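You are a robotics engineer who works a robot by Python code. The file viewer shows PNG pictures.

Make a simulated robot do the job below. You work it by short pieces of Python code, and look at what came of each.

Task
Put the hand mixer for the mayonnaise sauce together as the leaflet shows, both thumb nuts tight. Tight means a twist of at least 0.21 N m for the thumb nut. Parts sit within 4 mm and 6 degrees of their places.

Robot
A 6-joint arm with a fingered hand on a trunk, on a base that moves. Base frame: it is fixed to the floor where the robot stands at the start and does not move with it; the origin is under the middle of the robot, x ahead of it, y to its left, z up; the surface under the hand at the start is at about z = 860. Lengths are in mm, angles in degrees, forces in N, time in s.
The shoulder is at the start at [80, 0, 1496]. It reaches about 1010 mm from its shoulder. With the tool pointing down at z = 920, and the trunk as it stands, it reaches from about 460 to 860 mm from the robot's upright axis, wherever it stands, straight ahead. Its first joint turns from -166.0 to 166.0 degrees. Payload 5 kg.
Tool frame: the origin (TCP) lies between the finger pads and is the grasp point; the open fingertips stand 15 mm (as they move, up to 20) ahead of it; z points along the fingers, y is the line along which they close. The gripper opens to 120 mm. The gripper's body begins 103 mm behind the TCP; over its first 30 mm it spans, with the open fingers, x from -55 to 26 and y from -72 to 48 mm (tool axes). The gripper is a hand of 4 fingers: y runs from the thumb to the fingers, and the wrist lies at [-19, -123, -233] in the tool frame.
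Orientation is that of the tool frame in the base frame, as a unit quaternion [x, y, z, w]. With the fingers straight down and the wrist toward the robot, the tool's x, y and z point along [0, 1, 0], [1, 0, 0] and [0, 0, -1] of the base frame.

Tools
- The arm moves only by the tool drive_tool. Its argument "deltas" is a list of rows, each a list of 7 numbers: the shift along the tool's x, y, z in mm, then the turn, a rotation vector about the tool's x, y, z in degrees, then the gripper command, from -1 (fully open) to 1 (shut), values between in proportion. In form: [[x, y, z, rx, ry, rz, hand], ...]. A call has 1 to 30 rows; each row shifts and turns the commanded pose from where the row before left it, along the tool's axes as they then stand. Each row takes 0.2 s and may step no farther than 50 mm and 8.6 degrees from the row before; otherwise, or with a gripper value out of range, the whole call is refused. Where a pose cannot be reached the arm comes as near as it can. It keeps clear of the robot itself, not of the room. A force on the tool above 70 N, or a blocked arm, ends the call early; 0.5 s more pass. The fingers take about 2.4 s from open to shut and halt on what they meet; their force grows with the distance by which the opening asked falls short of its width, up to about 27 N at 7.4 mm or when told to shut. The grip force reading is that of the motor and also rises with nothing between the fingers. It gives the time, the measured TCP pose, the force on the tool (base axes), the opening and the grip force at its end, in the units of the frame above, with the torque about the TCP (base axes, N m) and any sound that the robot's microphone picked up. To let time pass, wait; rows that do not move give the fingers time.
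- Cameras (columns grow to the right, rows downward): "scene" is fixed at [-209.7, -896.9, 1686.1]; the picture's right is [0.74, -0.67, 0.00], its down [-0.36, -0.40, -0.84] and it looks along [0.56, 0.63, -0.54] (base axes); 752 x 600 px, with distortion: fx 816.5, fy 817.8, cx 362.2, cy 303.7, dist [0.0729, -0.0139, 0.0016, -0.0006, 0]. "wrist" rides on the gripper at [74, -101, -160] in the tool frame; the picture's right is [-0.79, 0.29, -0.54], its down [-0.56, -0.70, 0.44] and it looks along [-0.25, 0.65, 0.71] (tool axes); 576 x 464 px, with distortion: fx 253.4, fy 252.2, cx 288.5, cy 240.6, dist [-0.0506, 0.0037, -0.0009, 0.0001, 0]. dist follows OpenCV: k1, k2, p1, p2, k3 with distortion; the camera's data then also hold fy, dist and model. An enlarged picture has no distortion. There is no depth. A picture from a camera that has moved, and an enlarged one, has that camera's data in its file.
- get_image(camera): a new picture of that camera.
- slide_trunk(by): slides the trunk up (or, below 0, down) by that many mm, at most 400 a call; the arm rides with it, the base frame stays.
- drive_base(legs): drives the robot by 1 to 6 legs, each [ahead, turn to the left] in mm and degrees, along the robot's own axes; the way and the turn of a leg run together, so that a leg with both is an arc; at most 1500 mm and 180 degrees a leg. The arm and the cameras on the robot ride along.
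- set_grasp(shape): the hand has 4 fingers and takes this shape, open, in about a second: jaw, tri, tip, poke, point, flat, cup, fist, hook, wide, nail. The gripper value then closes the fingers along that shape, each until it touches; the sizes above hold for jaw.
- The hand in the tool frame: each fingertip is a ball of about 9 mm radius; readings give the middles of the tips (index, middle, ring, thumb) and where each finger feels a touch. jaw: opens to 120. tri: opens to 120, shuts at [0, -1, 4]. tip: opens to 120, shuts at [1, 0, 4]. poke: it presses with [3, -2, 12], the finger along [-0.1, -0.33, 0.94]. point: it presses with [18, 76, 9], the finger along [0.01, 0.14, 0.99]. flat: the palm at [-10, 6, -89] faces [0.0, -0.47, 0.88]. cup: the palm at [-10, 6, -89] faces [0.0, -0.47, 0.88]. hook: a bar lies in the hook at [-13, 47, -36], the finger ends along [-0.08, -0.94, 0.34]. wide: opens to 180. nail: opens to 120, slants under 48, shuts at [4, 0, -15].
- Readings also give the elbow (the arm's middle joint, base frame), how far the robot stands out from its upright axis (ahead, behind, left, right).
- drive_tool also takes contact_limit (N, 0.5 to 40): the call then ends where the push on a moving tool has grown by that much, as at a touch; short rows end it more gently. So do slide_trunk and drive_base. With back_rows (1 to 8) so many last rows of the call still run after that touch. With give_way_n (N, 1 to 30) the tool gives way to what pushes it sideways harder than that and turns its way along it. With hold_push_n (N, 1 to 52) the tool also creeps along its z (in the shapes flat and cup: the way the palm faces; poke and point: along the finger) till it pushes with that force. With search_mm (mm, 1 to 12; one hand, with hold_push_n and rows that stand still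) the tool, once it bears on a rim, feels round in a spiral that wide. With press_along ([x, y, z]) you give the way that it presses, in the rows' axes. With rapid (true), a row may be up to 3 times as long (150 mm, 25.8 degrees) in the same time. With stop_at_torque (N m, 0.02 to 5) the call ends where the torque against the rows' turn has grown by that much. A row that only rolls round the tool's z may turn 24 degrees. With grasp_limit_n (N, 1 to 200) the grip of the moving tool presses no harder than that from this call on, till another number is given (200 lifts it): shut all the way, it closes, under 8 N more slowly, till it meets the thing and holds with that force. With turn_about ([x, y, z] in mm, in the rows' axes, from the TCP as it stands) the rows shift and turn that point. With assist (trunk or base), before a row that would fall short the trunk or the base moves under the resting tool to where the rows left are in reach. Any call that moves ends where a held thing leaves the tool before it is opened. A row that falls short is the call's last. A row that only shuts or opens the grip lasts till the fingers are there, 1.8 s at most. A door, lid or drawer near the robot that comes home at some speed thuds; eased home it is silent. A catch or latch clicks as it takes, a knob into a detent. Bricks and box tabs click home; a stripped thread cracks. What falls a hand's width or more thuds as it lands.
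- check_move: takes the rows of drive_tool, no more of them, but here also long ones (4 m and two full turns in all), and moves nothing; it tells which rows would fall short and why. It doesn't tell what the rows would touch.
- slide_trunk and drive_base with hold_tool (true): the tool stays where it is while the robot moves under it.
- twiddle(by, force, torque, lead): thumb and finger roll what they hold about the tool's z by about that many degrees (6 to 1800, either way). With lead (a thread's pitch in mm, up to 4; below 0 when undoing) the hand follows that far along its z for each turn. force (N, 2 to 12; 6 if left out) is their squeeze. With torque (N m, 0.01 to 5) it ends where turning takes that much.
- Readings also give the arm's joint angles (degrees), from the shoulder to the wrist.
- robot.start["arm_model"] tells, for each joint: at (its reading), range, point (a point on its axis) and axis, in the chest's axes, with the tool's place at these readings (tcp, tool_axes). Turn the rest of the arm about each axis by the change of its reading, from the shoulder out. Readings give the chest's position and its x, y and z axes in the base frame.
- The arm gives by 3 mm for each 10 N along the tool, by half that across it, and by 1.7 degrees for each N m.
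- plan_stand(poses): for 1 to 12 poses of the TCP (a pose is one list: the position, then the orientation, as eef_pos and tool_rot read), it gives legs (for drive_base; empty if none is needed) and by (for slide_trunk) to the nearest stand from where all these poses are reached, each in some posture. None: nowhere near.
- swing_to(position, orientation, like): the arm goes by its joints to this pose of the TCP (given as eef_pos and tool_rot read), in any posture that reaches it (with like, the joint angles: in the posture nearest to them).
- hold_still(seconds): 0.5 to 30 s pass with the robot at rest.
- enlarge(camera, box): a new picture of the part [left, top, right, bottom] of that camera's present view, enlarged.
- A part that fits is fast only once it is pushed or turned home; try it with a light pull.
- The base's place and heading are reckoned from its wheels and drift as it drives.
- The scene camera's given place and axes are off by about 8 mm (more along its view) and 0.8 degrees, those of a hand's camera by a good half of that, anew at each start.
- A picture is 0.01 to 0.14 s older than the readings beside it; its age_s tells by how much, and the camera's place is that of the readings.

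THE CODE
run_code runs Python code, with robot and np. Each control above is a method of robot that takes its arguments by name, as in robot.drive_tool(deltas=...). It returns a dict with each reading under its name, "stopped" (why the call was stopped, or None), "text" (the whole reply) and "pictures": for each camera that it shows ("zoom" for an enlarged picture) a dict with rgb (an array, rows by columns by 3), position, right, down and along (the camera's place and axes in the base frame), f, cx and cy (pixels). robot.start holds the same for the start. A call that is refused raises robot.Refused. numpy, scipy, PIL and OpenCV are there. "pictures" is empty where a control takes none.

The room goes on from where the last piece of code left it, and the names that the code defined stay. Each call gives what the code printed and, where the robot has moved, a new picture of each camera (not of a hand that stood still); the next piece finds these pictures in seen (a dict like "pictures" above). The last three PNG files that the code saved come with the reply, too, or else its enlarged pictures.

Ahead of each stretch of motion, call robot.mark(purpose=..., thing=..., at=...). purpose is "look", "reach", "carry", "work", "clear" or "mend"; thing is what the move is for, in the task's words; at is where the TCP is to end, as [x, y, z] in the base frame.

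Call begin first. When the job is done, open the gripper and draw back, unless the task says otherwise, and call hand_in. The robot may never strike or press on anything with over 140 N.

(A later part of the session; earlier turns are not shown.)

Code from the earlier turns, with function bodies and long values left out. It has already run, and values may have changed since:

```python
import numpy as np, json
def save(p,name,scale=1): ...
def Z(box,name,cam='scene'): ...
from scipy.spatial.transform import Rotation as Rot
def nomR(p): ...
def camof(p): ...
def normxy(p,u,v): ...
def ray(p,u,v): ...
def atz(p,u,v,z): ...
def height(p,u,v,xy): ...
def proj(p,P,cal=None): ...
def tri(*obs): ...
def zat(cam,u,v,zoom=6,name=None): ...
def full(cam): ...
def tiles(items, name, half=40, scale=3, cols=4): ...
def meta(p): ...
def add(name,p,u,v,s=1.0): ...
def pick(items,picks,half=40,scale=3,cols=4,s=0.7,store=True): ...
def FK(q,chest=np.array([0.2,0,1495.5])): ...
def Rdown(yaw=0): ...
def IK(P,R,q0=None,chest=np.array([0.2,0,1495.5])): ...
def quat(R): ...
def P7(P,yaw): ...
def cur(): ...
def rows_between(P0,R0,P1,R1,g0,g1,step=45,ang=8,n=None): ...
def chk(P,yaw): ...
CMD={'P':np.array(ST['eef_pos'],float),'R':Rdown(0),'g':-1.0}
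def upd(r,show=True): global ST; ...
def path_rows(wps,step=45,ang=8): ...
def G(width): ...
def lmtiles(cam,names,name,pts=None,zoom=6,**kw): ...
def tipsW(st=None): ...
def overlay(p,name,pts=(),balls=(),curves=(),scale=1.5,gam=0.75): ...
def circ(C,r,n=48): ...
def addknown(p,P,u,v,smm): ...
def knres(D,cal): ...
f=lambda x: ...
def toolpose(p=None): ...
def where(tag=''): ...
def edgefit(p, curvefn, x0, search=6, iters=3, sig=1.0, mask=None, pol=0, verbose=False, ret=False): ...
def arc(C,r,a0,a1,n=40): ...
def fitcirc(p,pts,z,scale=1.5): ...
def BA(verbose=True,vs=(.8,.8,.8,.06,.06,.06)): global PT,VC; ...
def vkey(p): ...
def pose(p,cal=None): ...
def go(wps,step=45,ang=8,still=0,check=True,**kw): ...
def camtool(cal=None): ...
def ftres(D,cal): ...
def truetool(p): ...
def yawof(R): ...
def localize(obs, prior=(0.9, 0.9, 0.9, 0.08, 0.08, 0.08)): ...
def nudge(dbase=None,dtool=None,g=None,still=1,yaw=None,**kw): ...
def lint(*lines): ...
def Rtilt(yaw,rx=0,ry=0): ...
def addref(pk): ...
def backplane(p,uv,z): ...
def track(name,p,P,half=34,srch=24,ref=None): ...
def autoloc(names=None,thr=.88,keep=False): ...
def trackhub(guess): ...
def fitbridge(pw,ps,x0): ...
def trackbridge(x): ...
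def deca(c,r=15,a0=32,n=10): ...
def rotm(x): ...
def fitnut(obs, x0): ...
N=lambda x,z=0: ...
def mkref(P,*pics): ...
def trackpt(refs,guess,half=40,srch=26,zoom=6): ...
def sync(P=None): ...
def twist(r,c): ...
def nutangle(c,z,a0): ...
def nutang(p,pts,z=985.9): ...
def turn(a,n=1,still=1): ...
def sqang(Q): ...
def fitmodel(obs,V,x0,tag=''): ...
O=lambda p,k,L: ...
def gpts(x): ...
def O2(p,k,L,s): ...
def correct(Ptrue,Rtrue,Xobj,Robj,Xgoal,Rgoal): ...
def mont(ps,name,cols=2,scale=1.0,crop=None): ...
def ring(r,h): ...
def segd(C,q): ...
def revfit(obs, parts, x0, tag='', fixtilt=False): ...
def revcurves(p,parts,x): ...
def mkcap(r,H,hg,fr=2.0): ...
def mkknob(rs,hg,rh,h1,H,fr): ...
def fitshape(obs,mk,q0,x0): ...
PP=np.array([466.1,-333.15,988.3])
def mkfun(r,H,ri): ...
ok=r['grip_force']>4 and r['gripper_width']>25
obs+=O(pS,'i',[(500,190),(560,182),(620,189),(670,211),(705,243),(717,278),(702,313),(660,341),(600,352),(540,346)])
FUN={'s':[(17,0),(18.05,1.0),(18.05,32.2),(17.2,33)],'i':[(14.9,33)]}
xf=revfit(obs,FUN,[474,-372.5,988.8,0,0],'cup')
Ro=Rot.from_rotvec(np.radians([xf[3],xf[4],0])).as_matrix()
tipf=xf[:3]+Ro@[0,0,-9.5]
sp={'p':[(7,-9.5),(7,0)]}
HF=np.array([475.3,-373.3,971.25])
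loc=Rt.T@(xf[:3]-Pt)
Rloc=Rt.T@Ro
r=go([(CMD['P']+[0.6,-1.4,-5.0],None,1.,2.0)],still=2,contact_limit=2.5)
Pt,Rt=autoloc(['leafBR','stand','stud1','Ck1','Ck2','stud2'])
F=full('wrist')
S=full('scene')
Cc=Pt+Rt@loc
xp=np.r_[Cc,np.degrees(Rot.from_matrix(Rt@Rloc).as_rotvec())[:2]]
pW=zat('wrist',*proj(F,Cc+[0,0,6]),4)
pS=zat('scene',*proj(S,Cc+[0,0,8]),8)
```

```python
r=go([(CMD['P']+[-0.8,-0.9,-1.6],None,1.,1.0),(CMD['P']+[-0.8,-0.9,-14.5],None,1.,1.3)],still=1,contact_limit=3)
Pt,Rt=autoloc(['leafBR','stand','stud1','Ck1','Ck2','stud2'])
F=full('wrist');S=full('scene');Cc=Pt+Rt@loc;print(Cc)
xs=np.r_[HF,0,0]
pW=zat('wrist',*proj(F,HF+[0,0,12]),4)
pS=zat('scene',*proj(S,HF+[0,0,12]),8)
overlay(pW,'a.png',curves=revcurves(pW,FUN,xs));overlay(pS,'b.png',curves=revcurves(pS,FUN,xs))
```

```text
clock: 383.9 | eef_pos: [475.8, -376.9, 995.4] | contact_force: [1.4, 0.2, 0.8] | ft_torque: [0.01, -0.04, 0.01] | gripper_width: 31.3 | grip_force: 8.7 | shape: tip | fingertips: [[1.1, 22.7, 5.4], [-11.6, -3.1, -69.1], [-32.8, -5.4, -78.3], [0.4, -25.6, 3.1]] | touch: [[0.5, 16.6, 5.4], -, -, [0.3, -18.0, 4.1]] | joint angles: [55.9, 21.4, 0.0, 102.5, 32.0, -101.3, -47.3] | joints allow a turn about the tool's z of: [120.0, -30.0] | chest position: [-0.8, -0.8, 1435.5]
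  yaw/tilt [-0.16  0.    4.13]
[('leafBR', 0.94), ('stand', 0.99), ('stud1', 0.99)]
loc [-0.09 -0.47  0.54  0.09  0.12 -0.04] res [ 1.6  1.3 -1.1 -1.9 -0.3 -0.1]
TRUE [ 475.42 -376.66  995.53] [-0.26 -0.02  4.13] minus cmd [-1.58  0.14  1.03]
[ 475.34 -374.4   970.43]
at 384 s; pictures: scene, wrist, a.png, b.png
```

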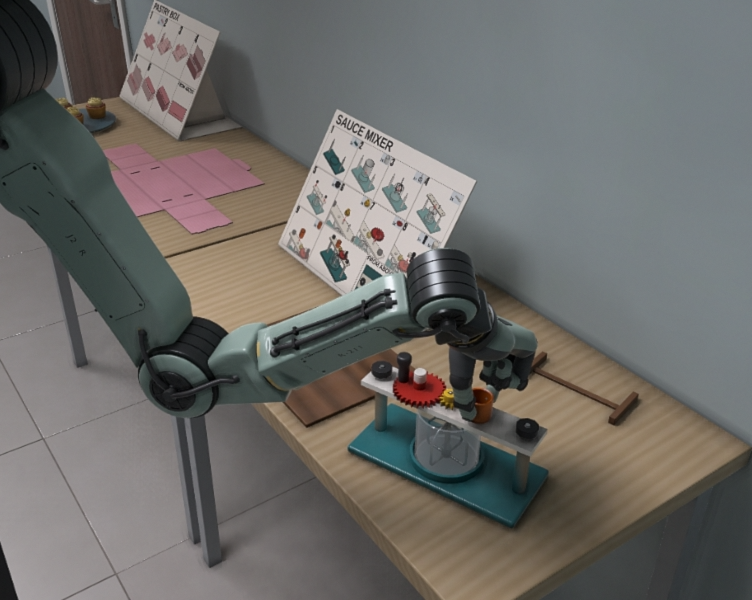

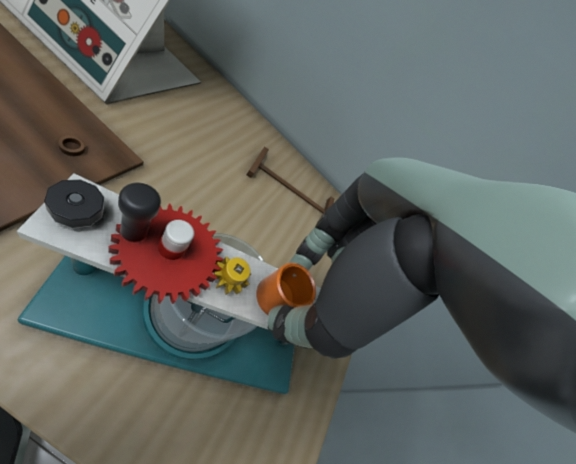

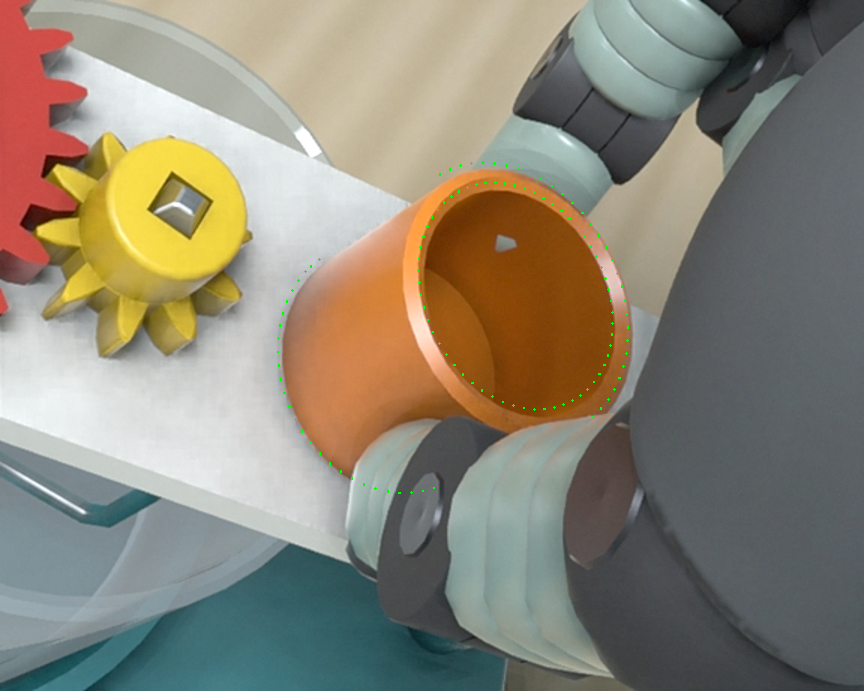

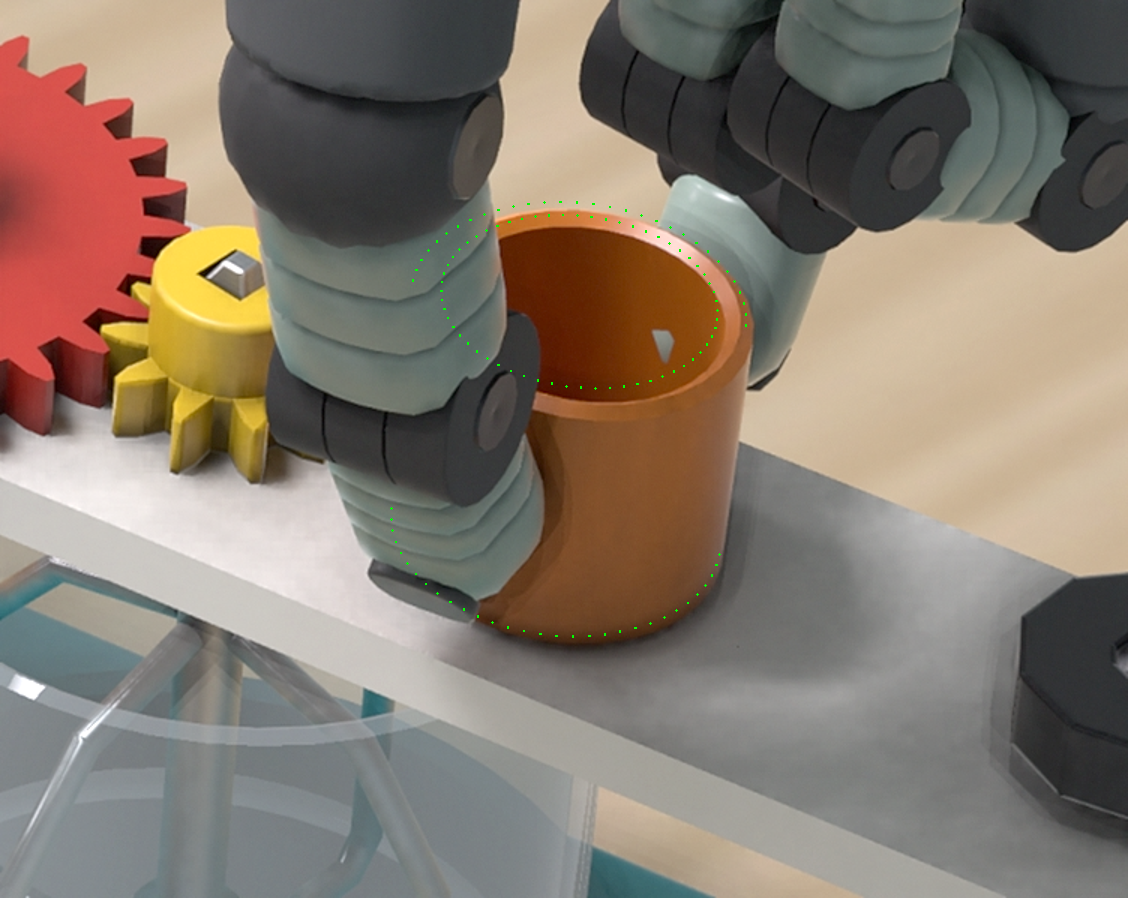

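```python
robot.mark(purpose='work',thing='orange cup',at=[475.5,-376.5,994.8])
r=robot.drive_tool(deltas=[[0,0,0,0,0,0,1.]]*7,hold_push_n=7);upd(r)
S=full('scene');pS=zat('scene',*proj(S,HF+[0,0,12]),8);overlay(pS,'b.png',curves=revcurves(pS,FUN,xs))
```

```text
clock: 385.5 | eef_pos: [475.4, -376.2, 994.4] | contact_force: [1.5, 2.1, 6.9] | mean force: [1.43, 1.71, 5.43] | ft_torque: [0.01, 0.0, 0.02] | gripper_width: 32.2 | grip_force: 8.9 | shape: tip | fingertips: [[1.1, 22.7, 5.4], [-11.6, -3.1, -69.1], [-32.8, -5.4, -78.3], [0.4, -25.6, 3.1]] | touch: [[1.1, 16.7, 5.3], -, -, [-0.1, -18.1, 3.0]] | joint angles: [55.9, 21.3, 0.0, 102.3, 32.1, -100.9, -47.5] | joints allow a turn about the tool's z of: [120.0, -30.0] | chest position: [-0.3, 0.9, 1435.5]
  yaw/tilt [-0.16 -0.16  4.13]
at 386 s; pictures: scene, wrist, b.png
```

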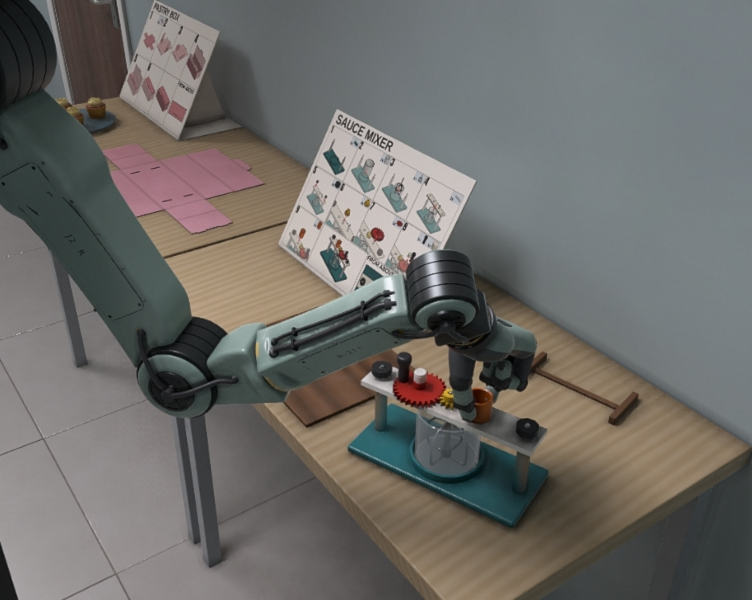

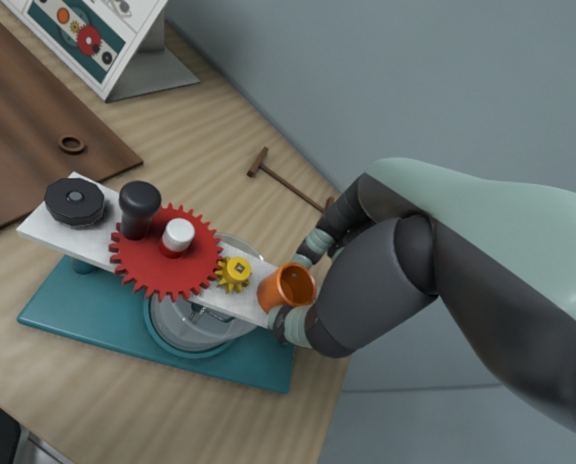

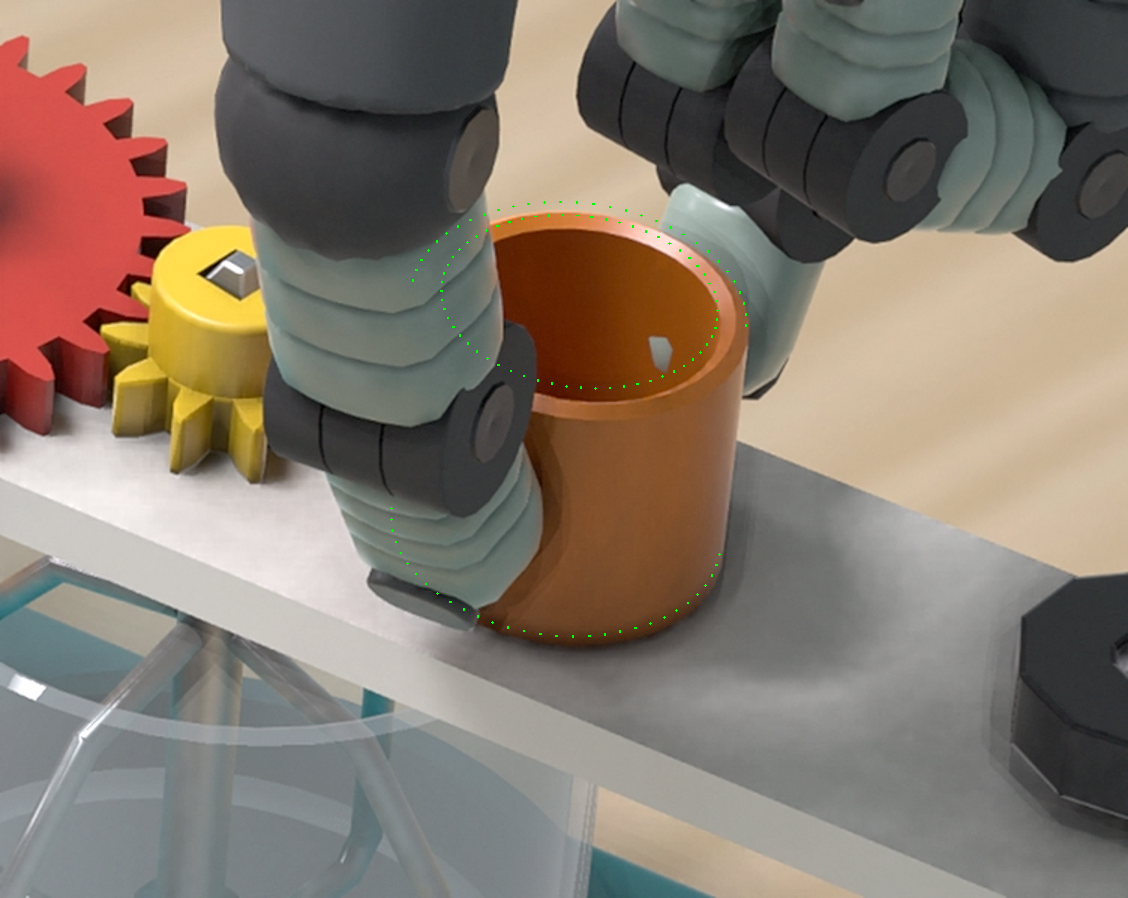

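```python
r=robot.drive_tool(deltas=[[0,0,0,0,0,0,1.]]*5,hold_push_n=12);upd(r)
robot.mark(purpose='clear',thing='orange cup',at=[440,-375,1085])
r=robot.drive_tool(deltas=[[0,0,0,0,0,0,G(52)]]);upd(r);CMD['g']=G(52)
Pc,Rc=cur();CMD['P']=Pc+[1.5,0,0]
F=full('wrist');S=full('scene')
pW=zat('wrist',*proj(F,HF+[0,0,12]),4)
pS=zat('scene',*proj(S,HF+[0,0,12]),8)
overlay(pW,'a.png',curves=revcurves(pW,FUN,xs));overlay(pS,'b.png',curves=revcurves(pS,FUN,xs))
for P,y in [([476,-375,1045],0),([470,-378,1090],-15),([440,-378,1090],-20),([470,-400,1110],-25)]: print(P,y,chk(P,y)[:160])
```

```text
clock: 386.7 | eef_pos: [475.8, -376.9, 993.0] | contact_force: [0.4, 1.4, 10.7] | mean force: [1.05, 1.95, 9.81] | ft_torque: [0.0, -0.05, 0.0] | gripper_width: 32.9 | grip_force: 9.0 | shape: tip | fingertips: [[1.1, 22.7, 5.4], [-11.6, -3.1, -69.1], [-32.8, -5.4, -78.3], [0.4, -25.6, 3.1]] | touch: [[1.1, 16.4, 4.7], -, -, [0.2, -18.7, 3.1]] | joint angles: [55.9, 21.2, 0.0, 102.2, 32.0, -100.6, -47.6] | joints allow a turn about the tool's z of: [120.0, -30.0] | chest position: [-1.7, 1.6, 1435.3]
  yaw/tilt [-0.41 -0.24  4.21]
clock: 389.3 | eef_pos: [477.0, -377.1, 994.2] | contact_force: [-0.6, 0.0, 0.1] | mean force: [0.19, 0.3, 0.56] | ft_torque: [-0.02, 0.02, 0.01] | gripper_width: 52.7 | grip_force: 0.0 | shape: tip | fingertips: [[-0.4, 35.4, 5.4], [-11.1, -4.1, -55.9], [-33.5, -9.2, -66.1], [0.1, -36.7, 3.1]] | joint angles: [55.9, 21.2, 0.0, 102.5, 32.0, -100.8, -47.5] | joints allow a turn about the tool's z of: [120.0, -30.0] | chest position: [0.3, -0.5, 1436.4]
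  yaw/tilt [-0.41 -0.24  4.21]
[476, -375, 1045] 0 every row is in reach
fingertips at the last pose, as now bent (base frame): [[509.0, -375.0, 1033.0], [471.0, -386.0, 1094.0], [467.0, -408.0, 1104.0], [438.0,
[470, -378, 1090] -15 every row is in reach
fingertips at the last pose, as now bent (base frame): [[502.0, -388.0, 1078.0], [462.0, -388.0, 1139.0], [452.0, -408.0, 1149.0], [434.0,
[440, -378, 1090] -20 every row is in reach
fingertips at the last pose, as now bent (base frame): [[471.0, -390.0, 1078.0], [431.0, -387.0, 1139.0], [420.0, -407.0, 1149.0], [405.0,
[470, -400, 1110] -25 every row is in reach
fingertips at the last pose, as now bent (base frame): [[500.0, -415.0, 1098.0], [460.0, -409.0, 1159.0], [448.0, -427.0, 1169.0], [436.0,
at 389 s; pictures: scene, wrist, a.png, b.png
```

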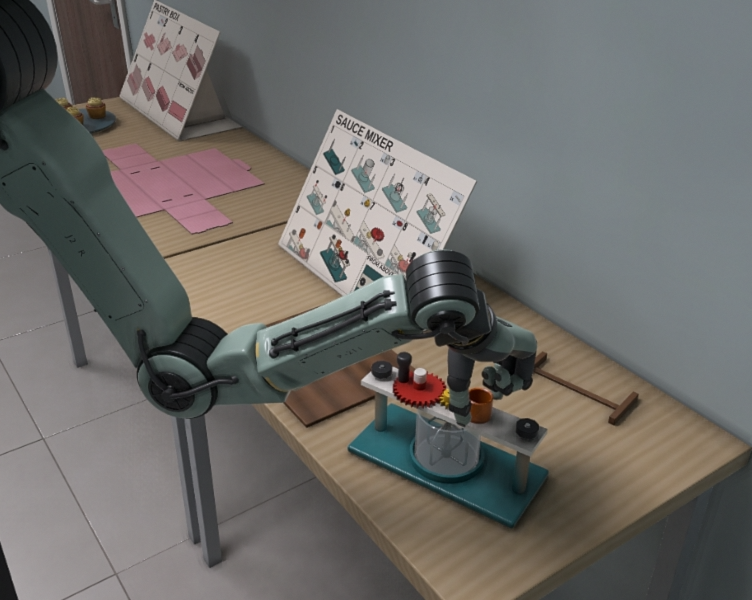

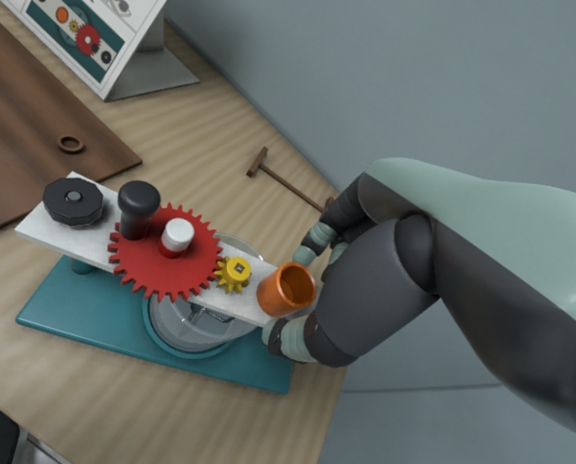

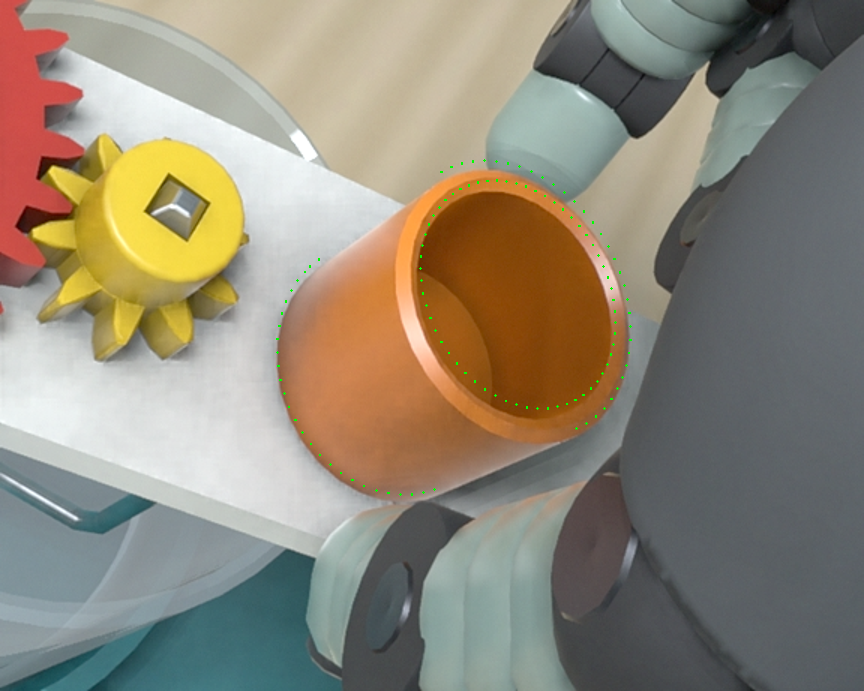

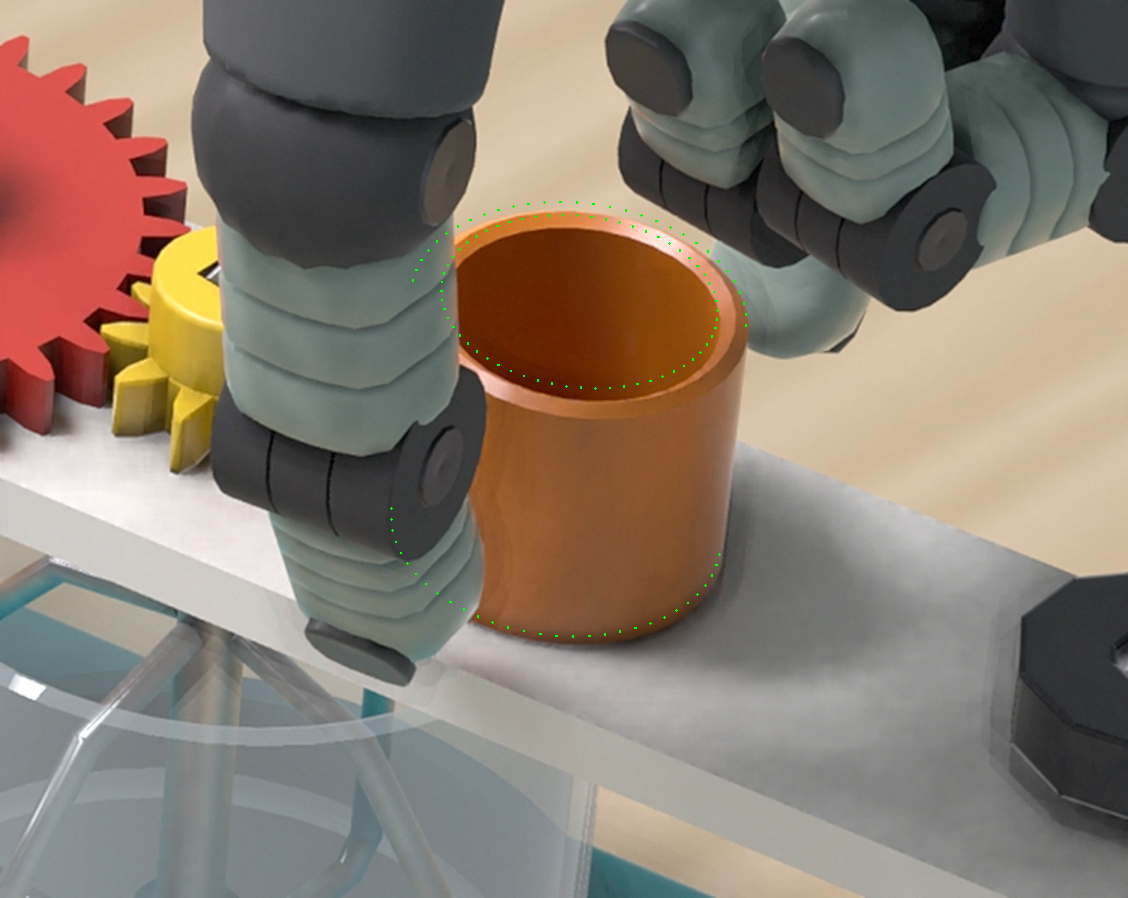

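```python
robot.mark(purpose='clear',thing='hand mixer',at=[455,-385,1120])
r=go([(CMD['P']+[0,0,32],4,G(64),16),(np.array([470,-380,1075.]),-11,G(95),28),(np.array([455,-385,1120.]),-27,-1.,24)],still=2)
F=full('wrist');S=full('scene')
pS=zat('scene',*proj(S,np.array([466,-333,945.])),3.4);overlay(pS,'a.png')
pW=zat('wrist',*proj(F,np.array([463,-320,965.])),2.4);overlay(pW,'b.png',scale=2)
pL=zat('scene',360,265,5);overlay(pL,'c.png')
```

```text
clock: 391.6 | eef_pos: [453.0, -384.1, 1113.1] | contact_force: [0.2, 0.3, -0.1] | mean force: [-0.3, 0.24, -0.05] | ft_torque: [0.0, 0.0, 0.02] | gripper_width: 108.0 | grip_force: 0.1 | shape: tip | fingertips: [[0.3, 66.5, 3.1], [-11.1, -4.1, -55.9], [-33.5, -9.2, -66.1], [0.0, -69.2, 2.1]] | joint angles: [53.5, 25.3, 0.0, 121.3, 16.6, -111.6, -15.5] | joints allow a turn about the tool's z of: [50.0, -20.0] | chest position: [0.3, -0.3, 1436.4]
  yaw/tilt [ -0.25   0.08 -27.17]
at 392 s; pictures: scene, wrist, a.png, b.png, c.png
```

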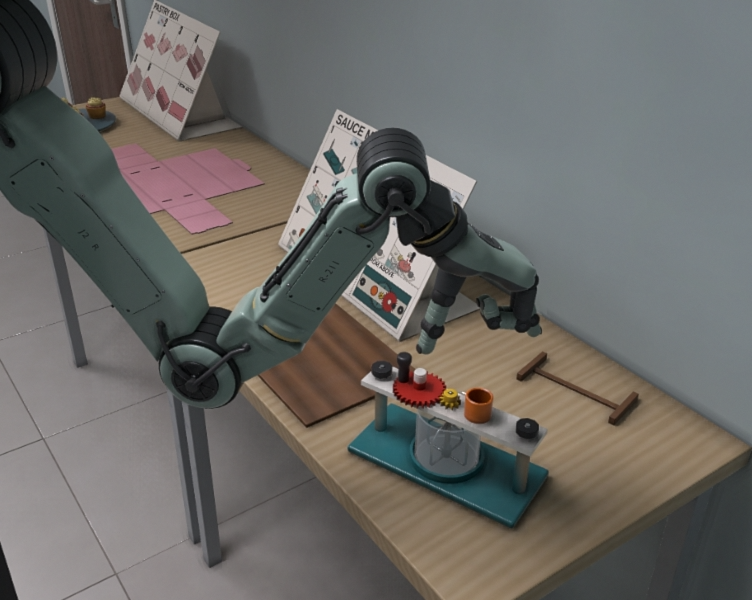

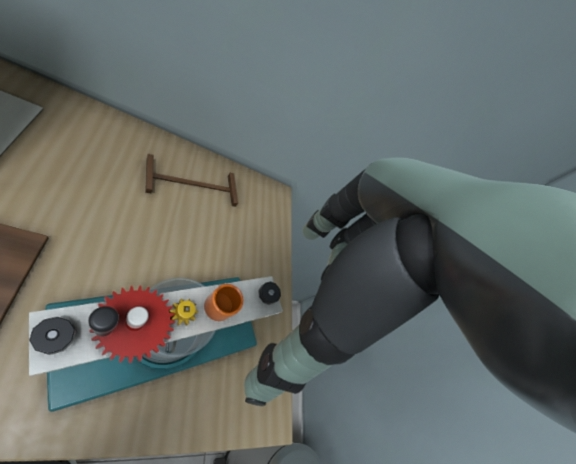

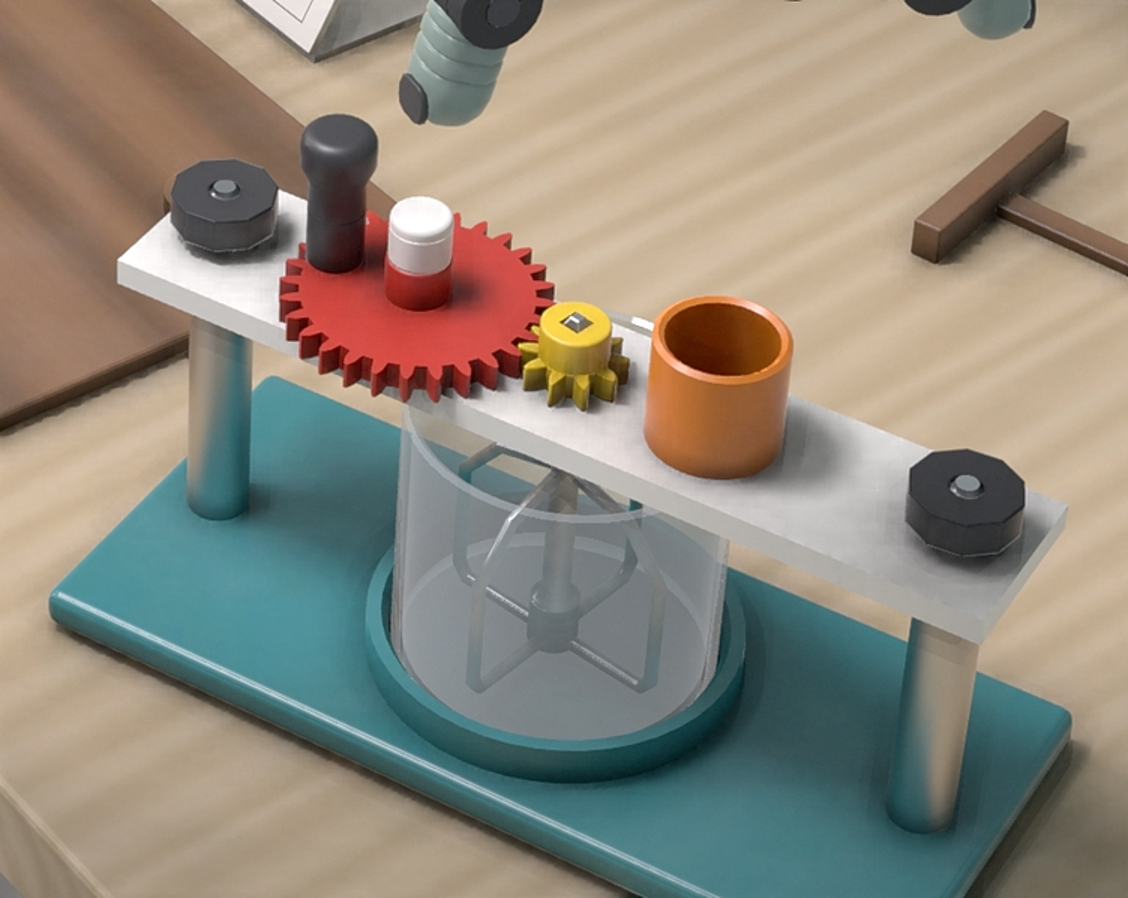

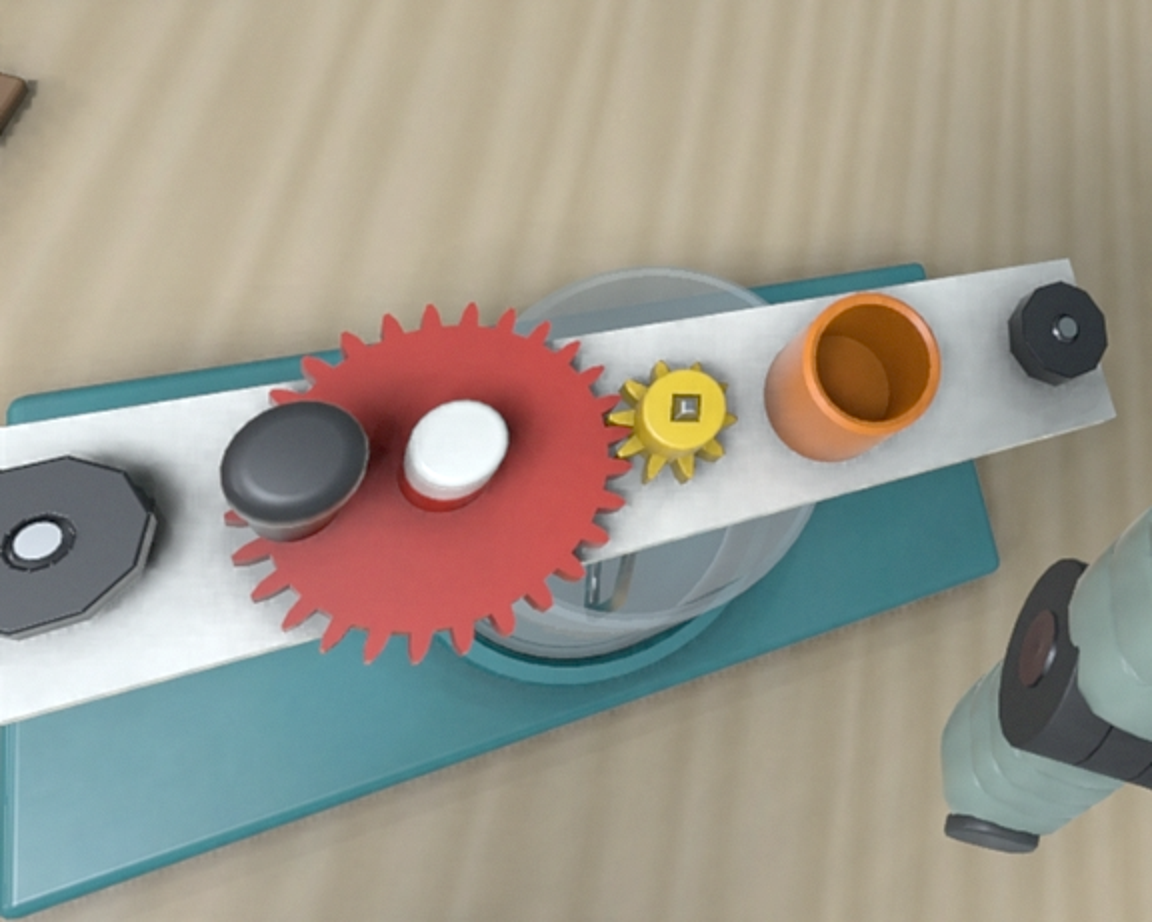

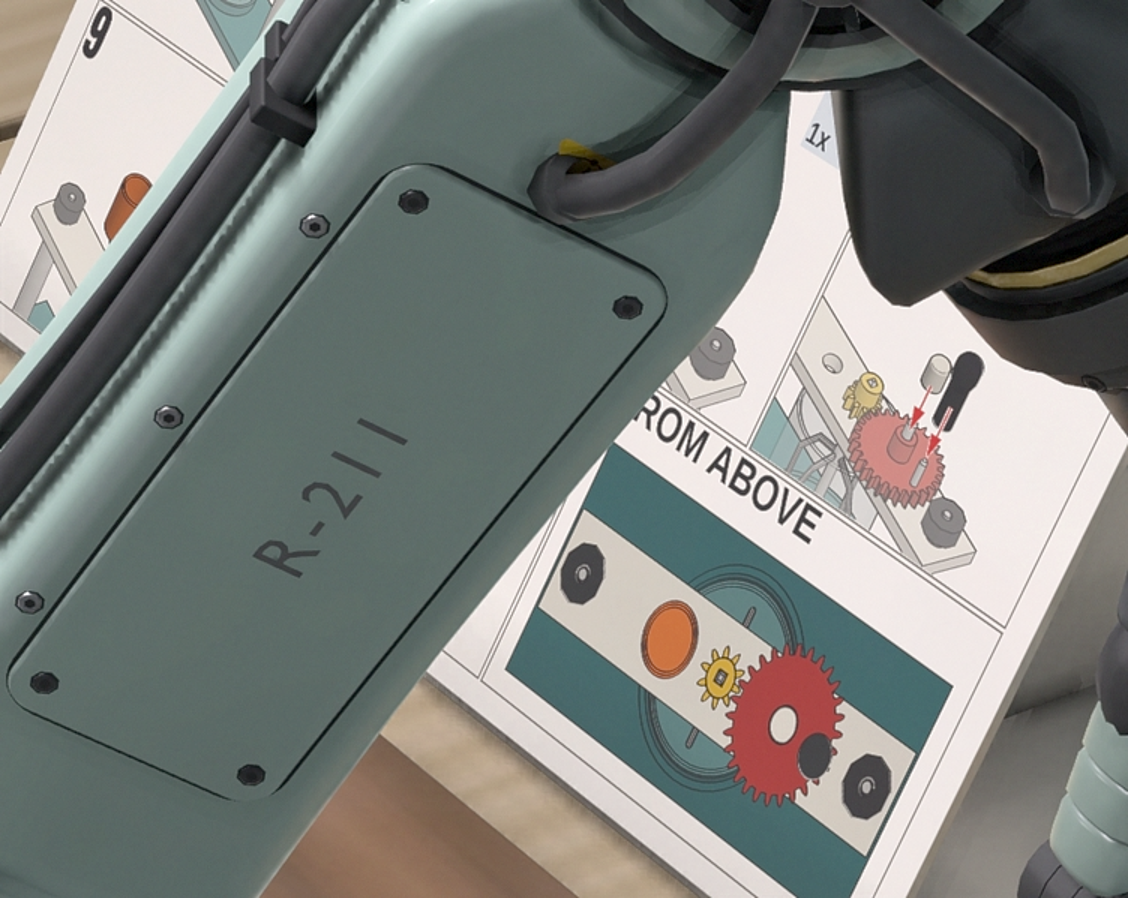

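Request:
hand_in()

```text
Handed in.
```

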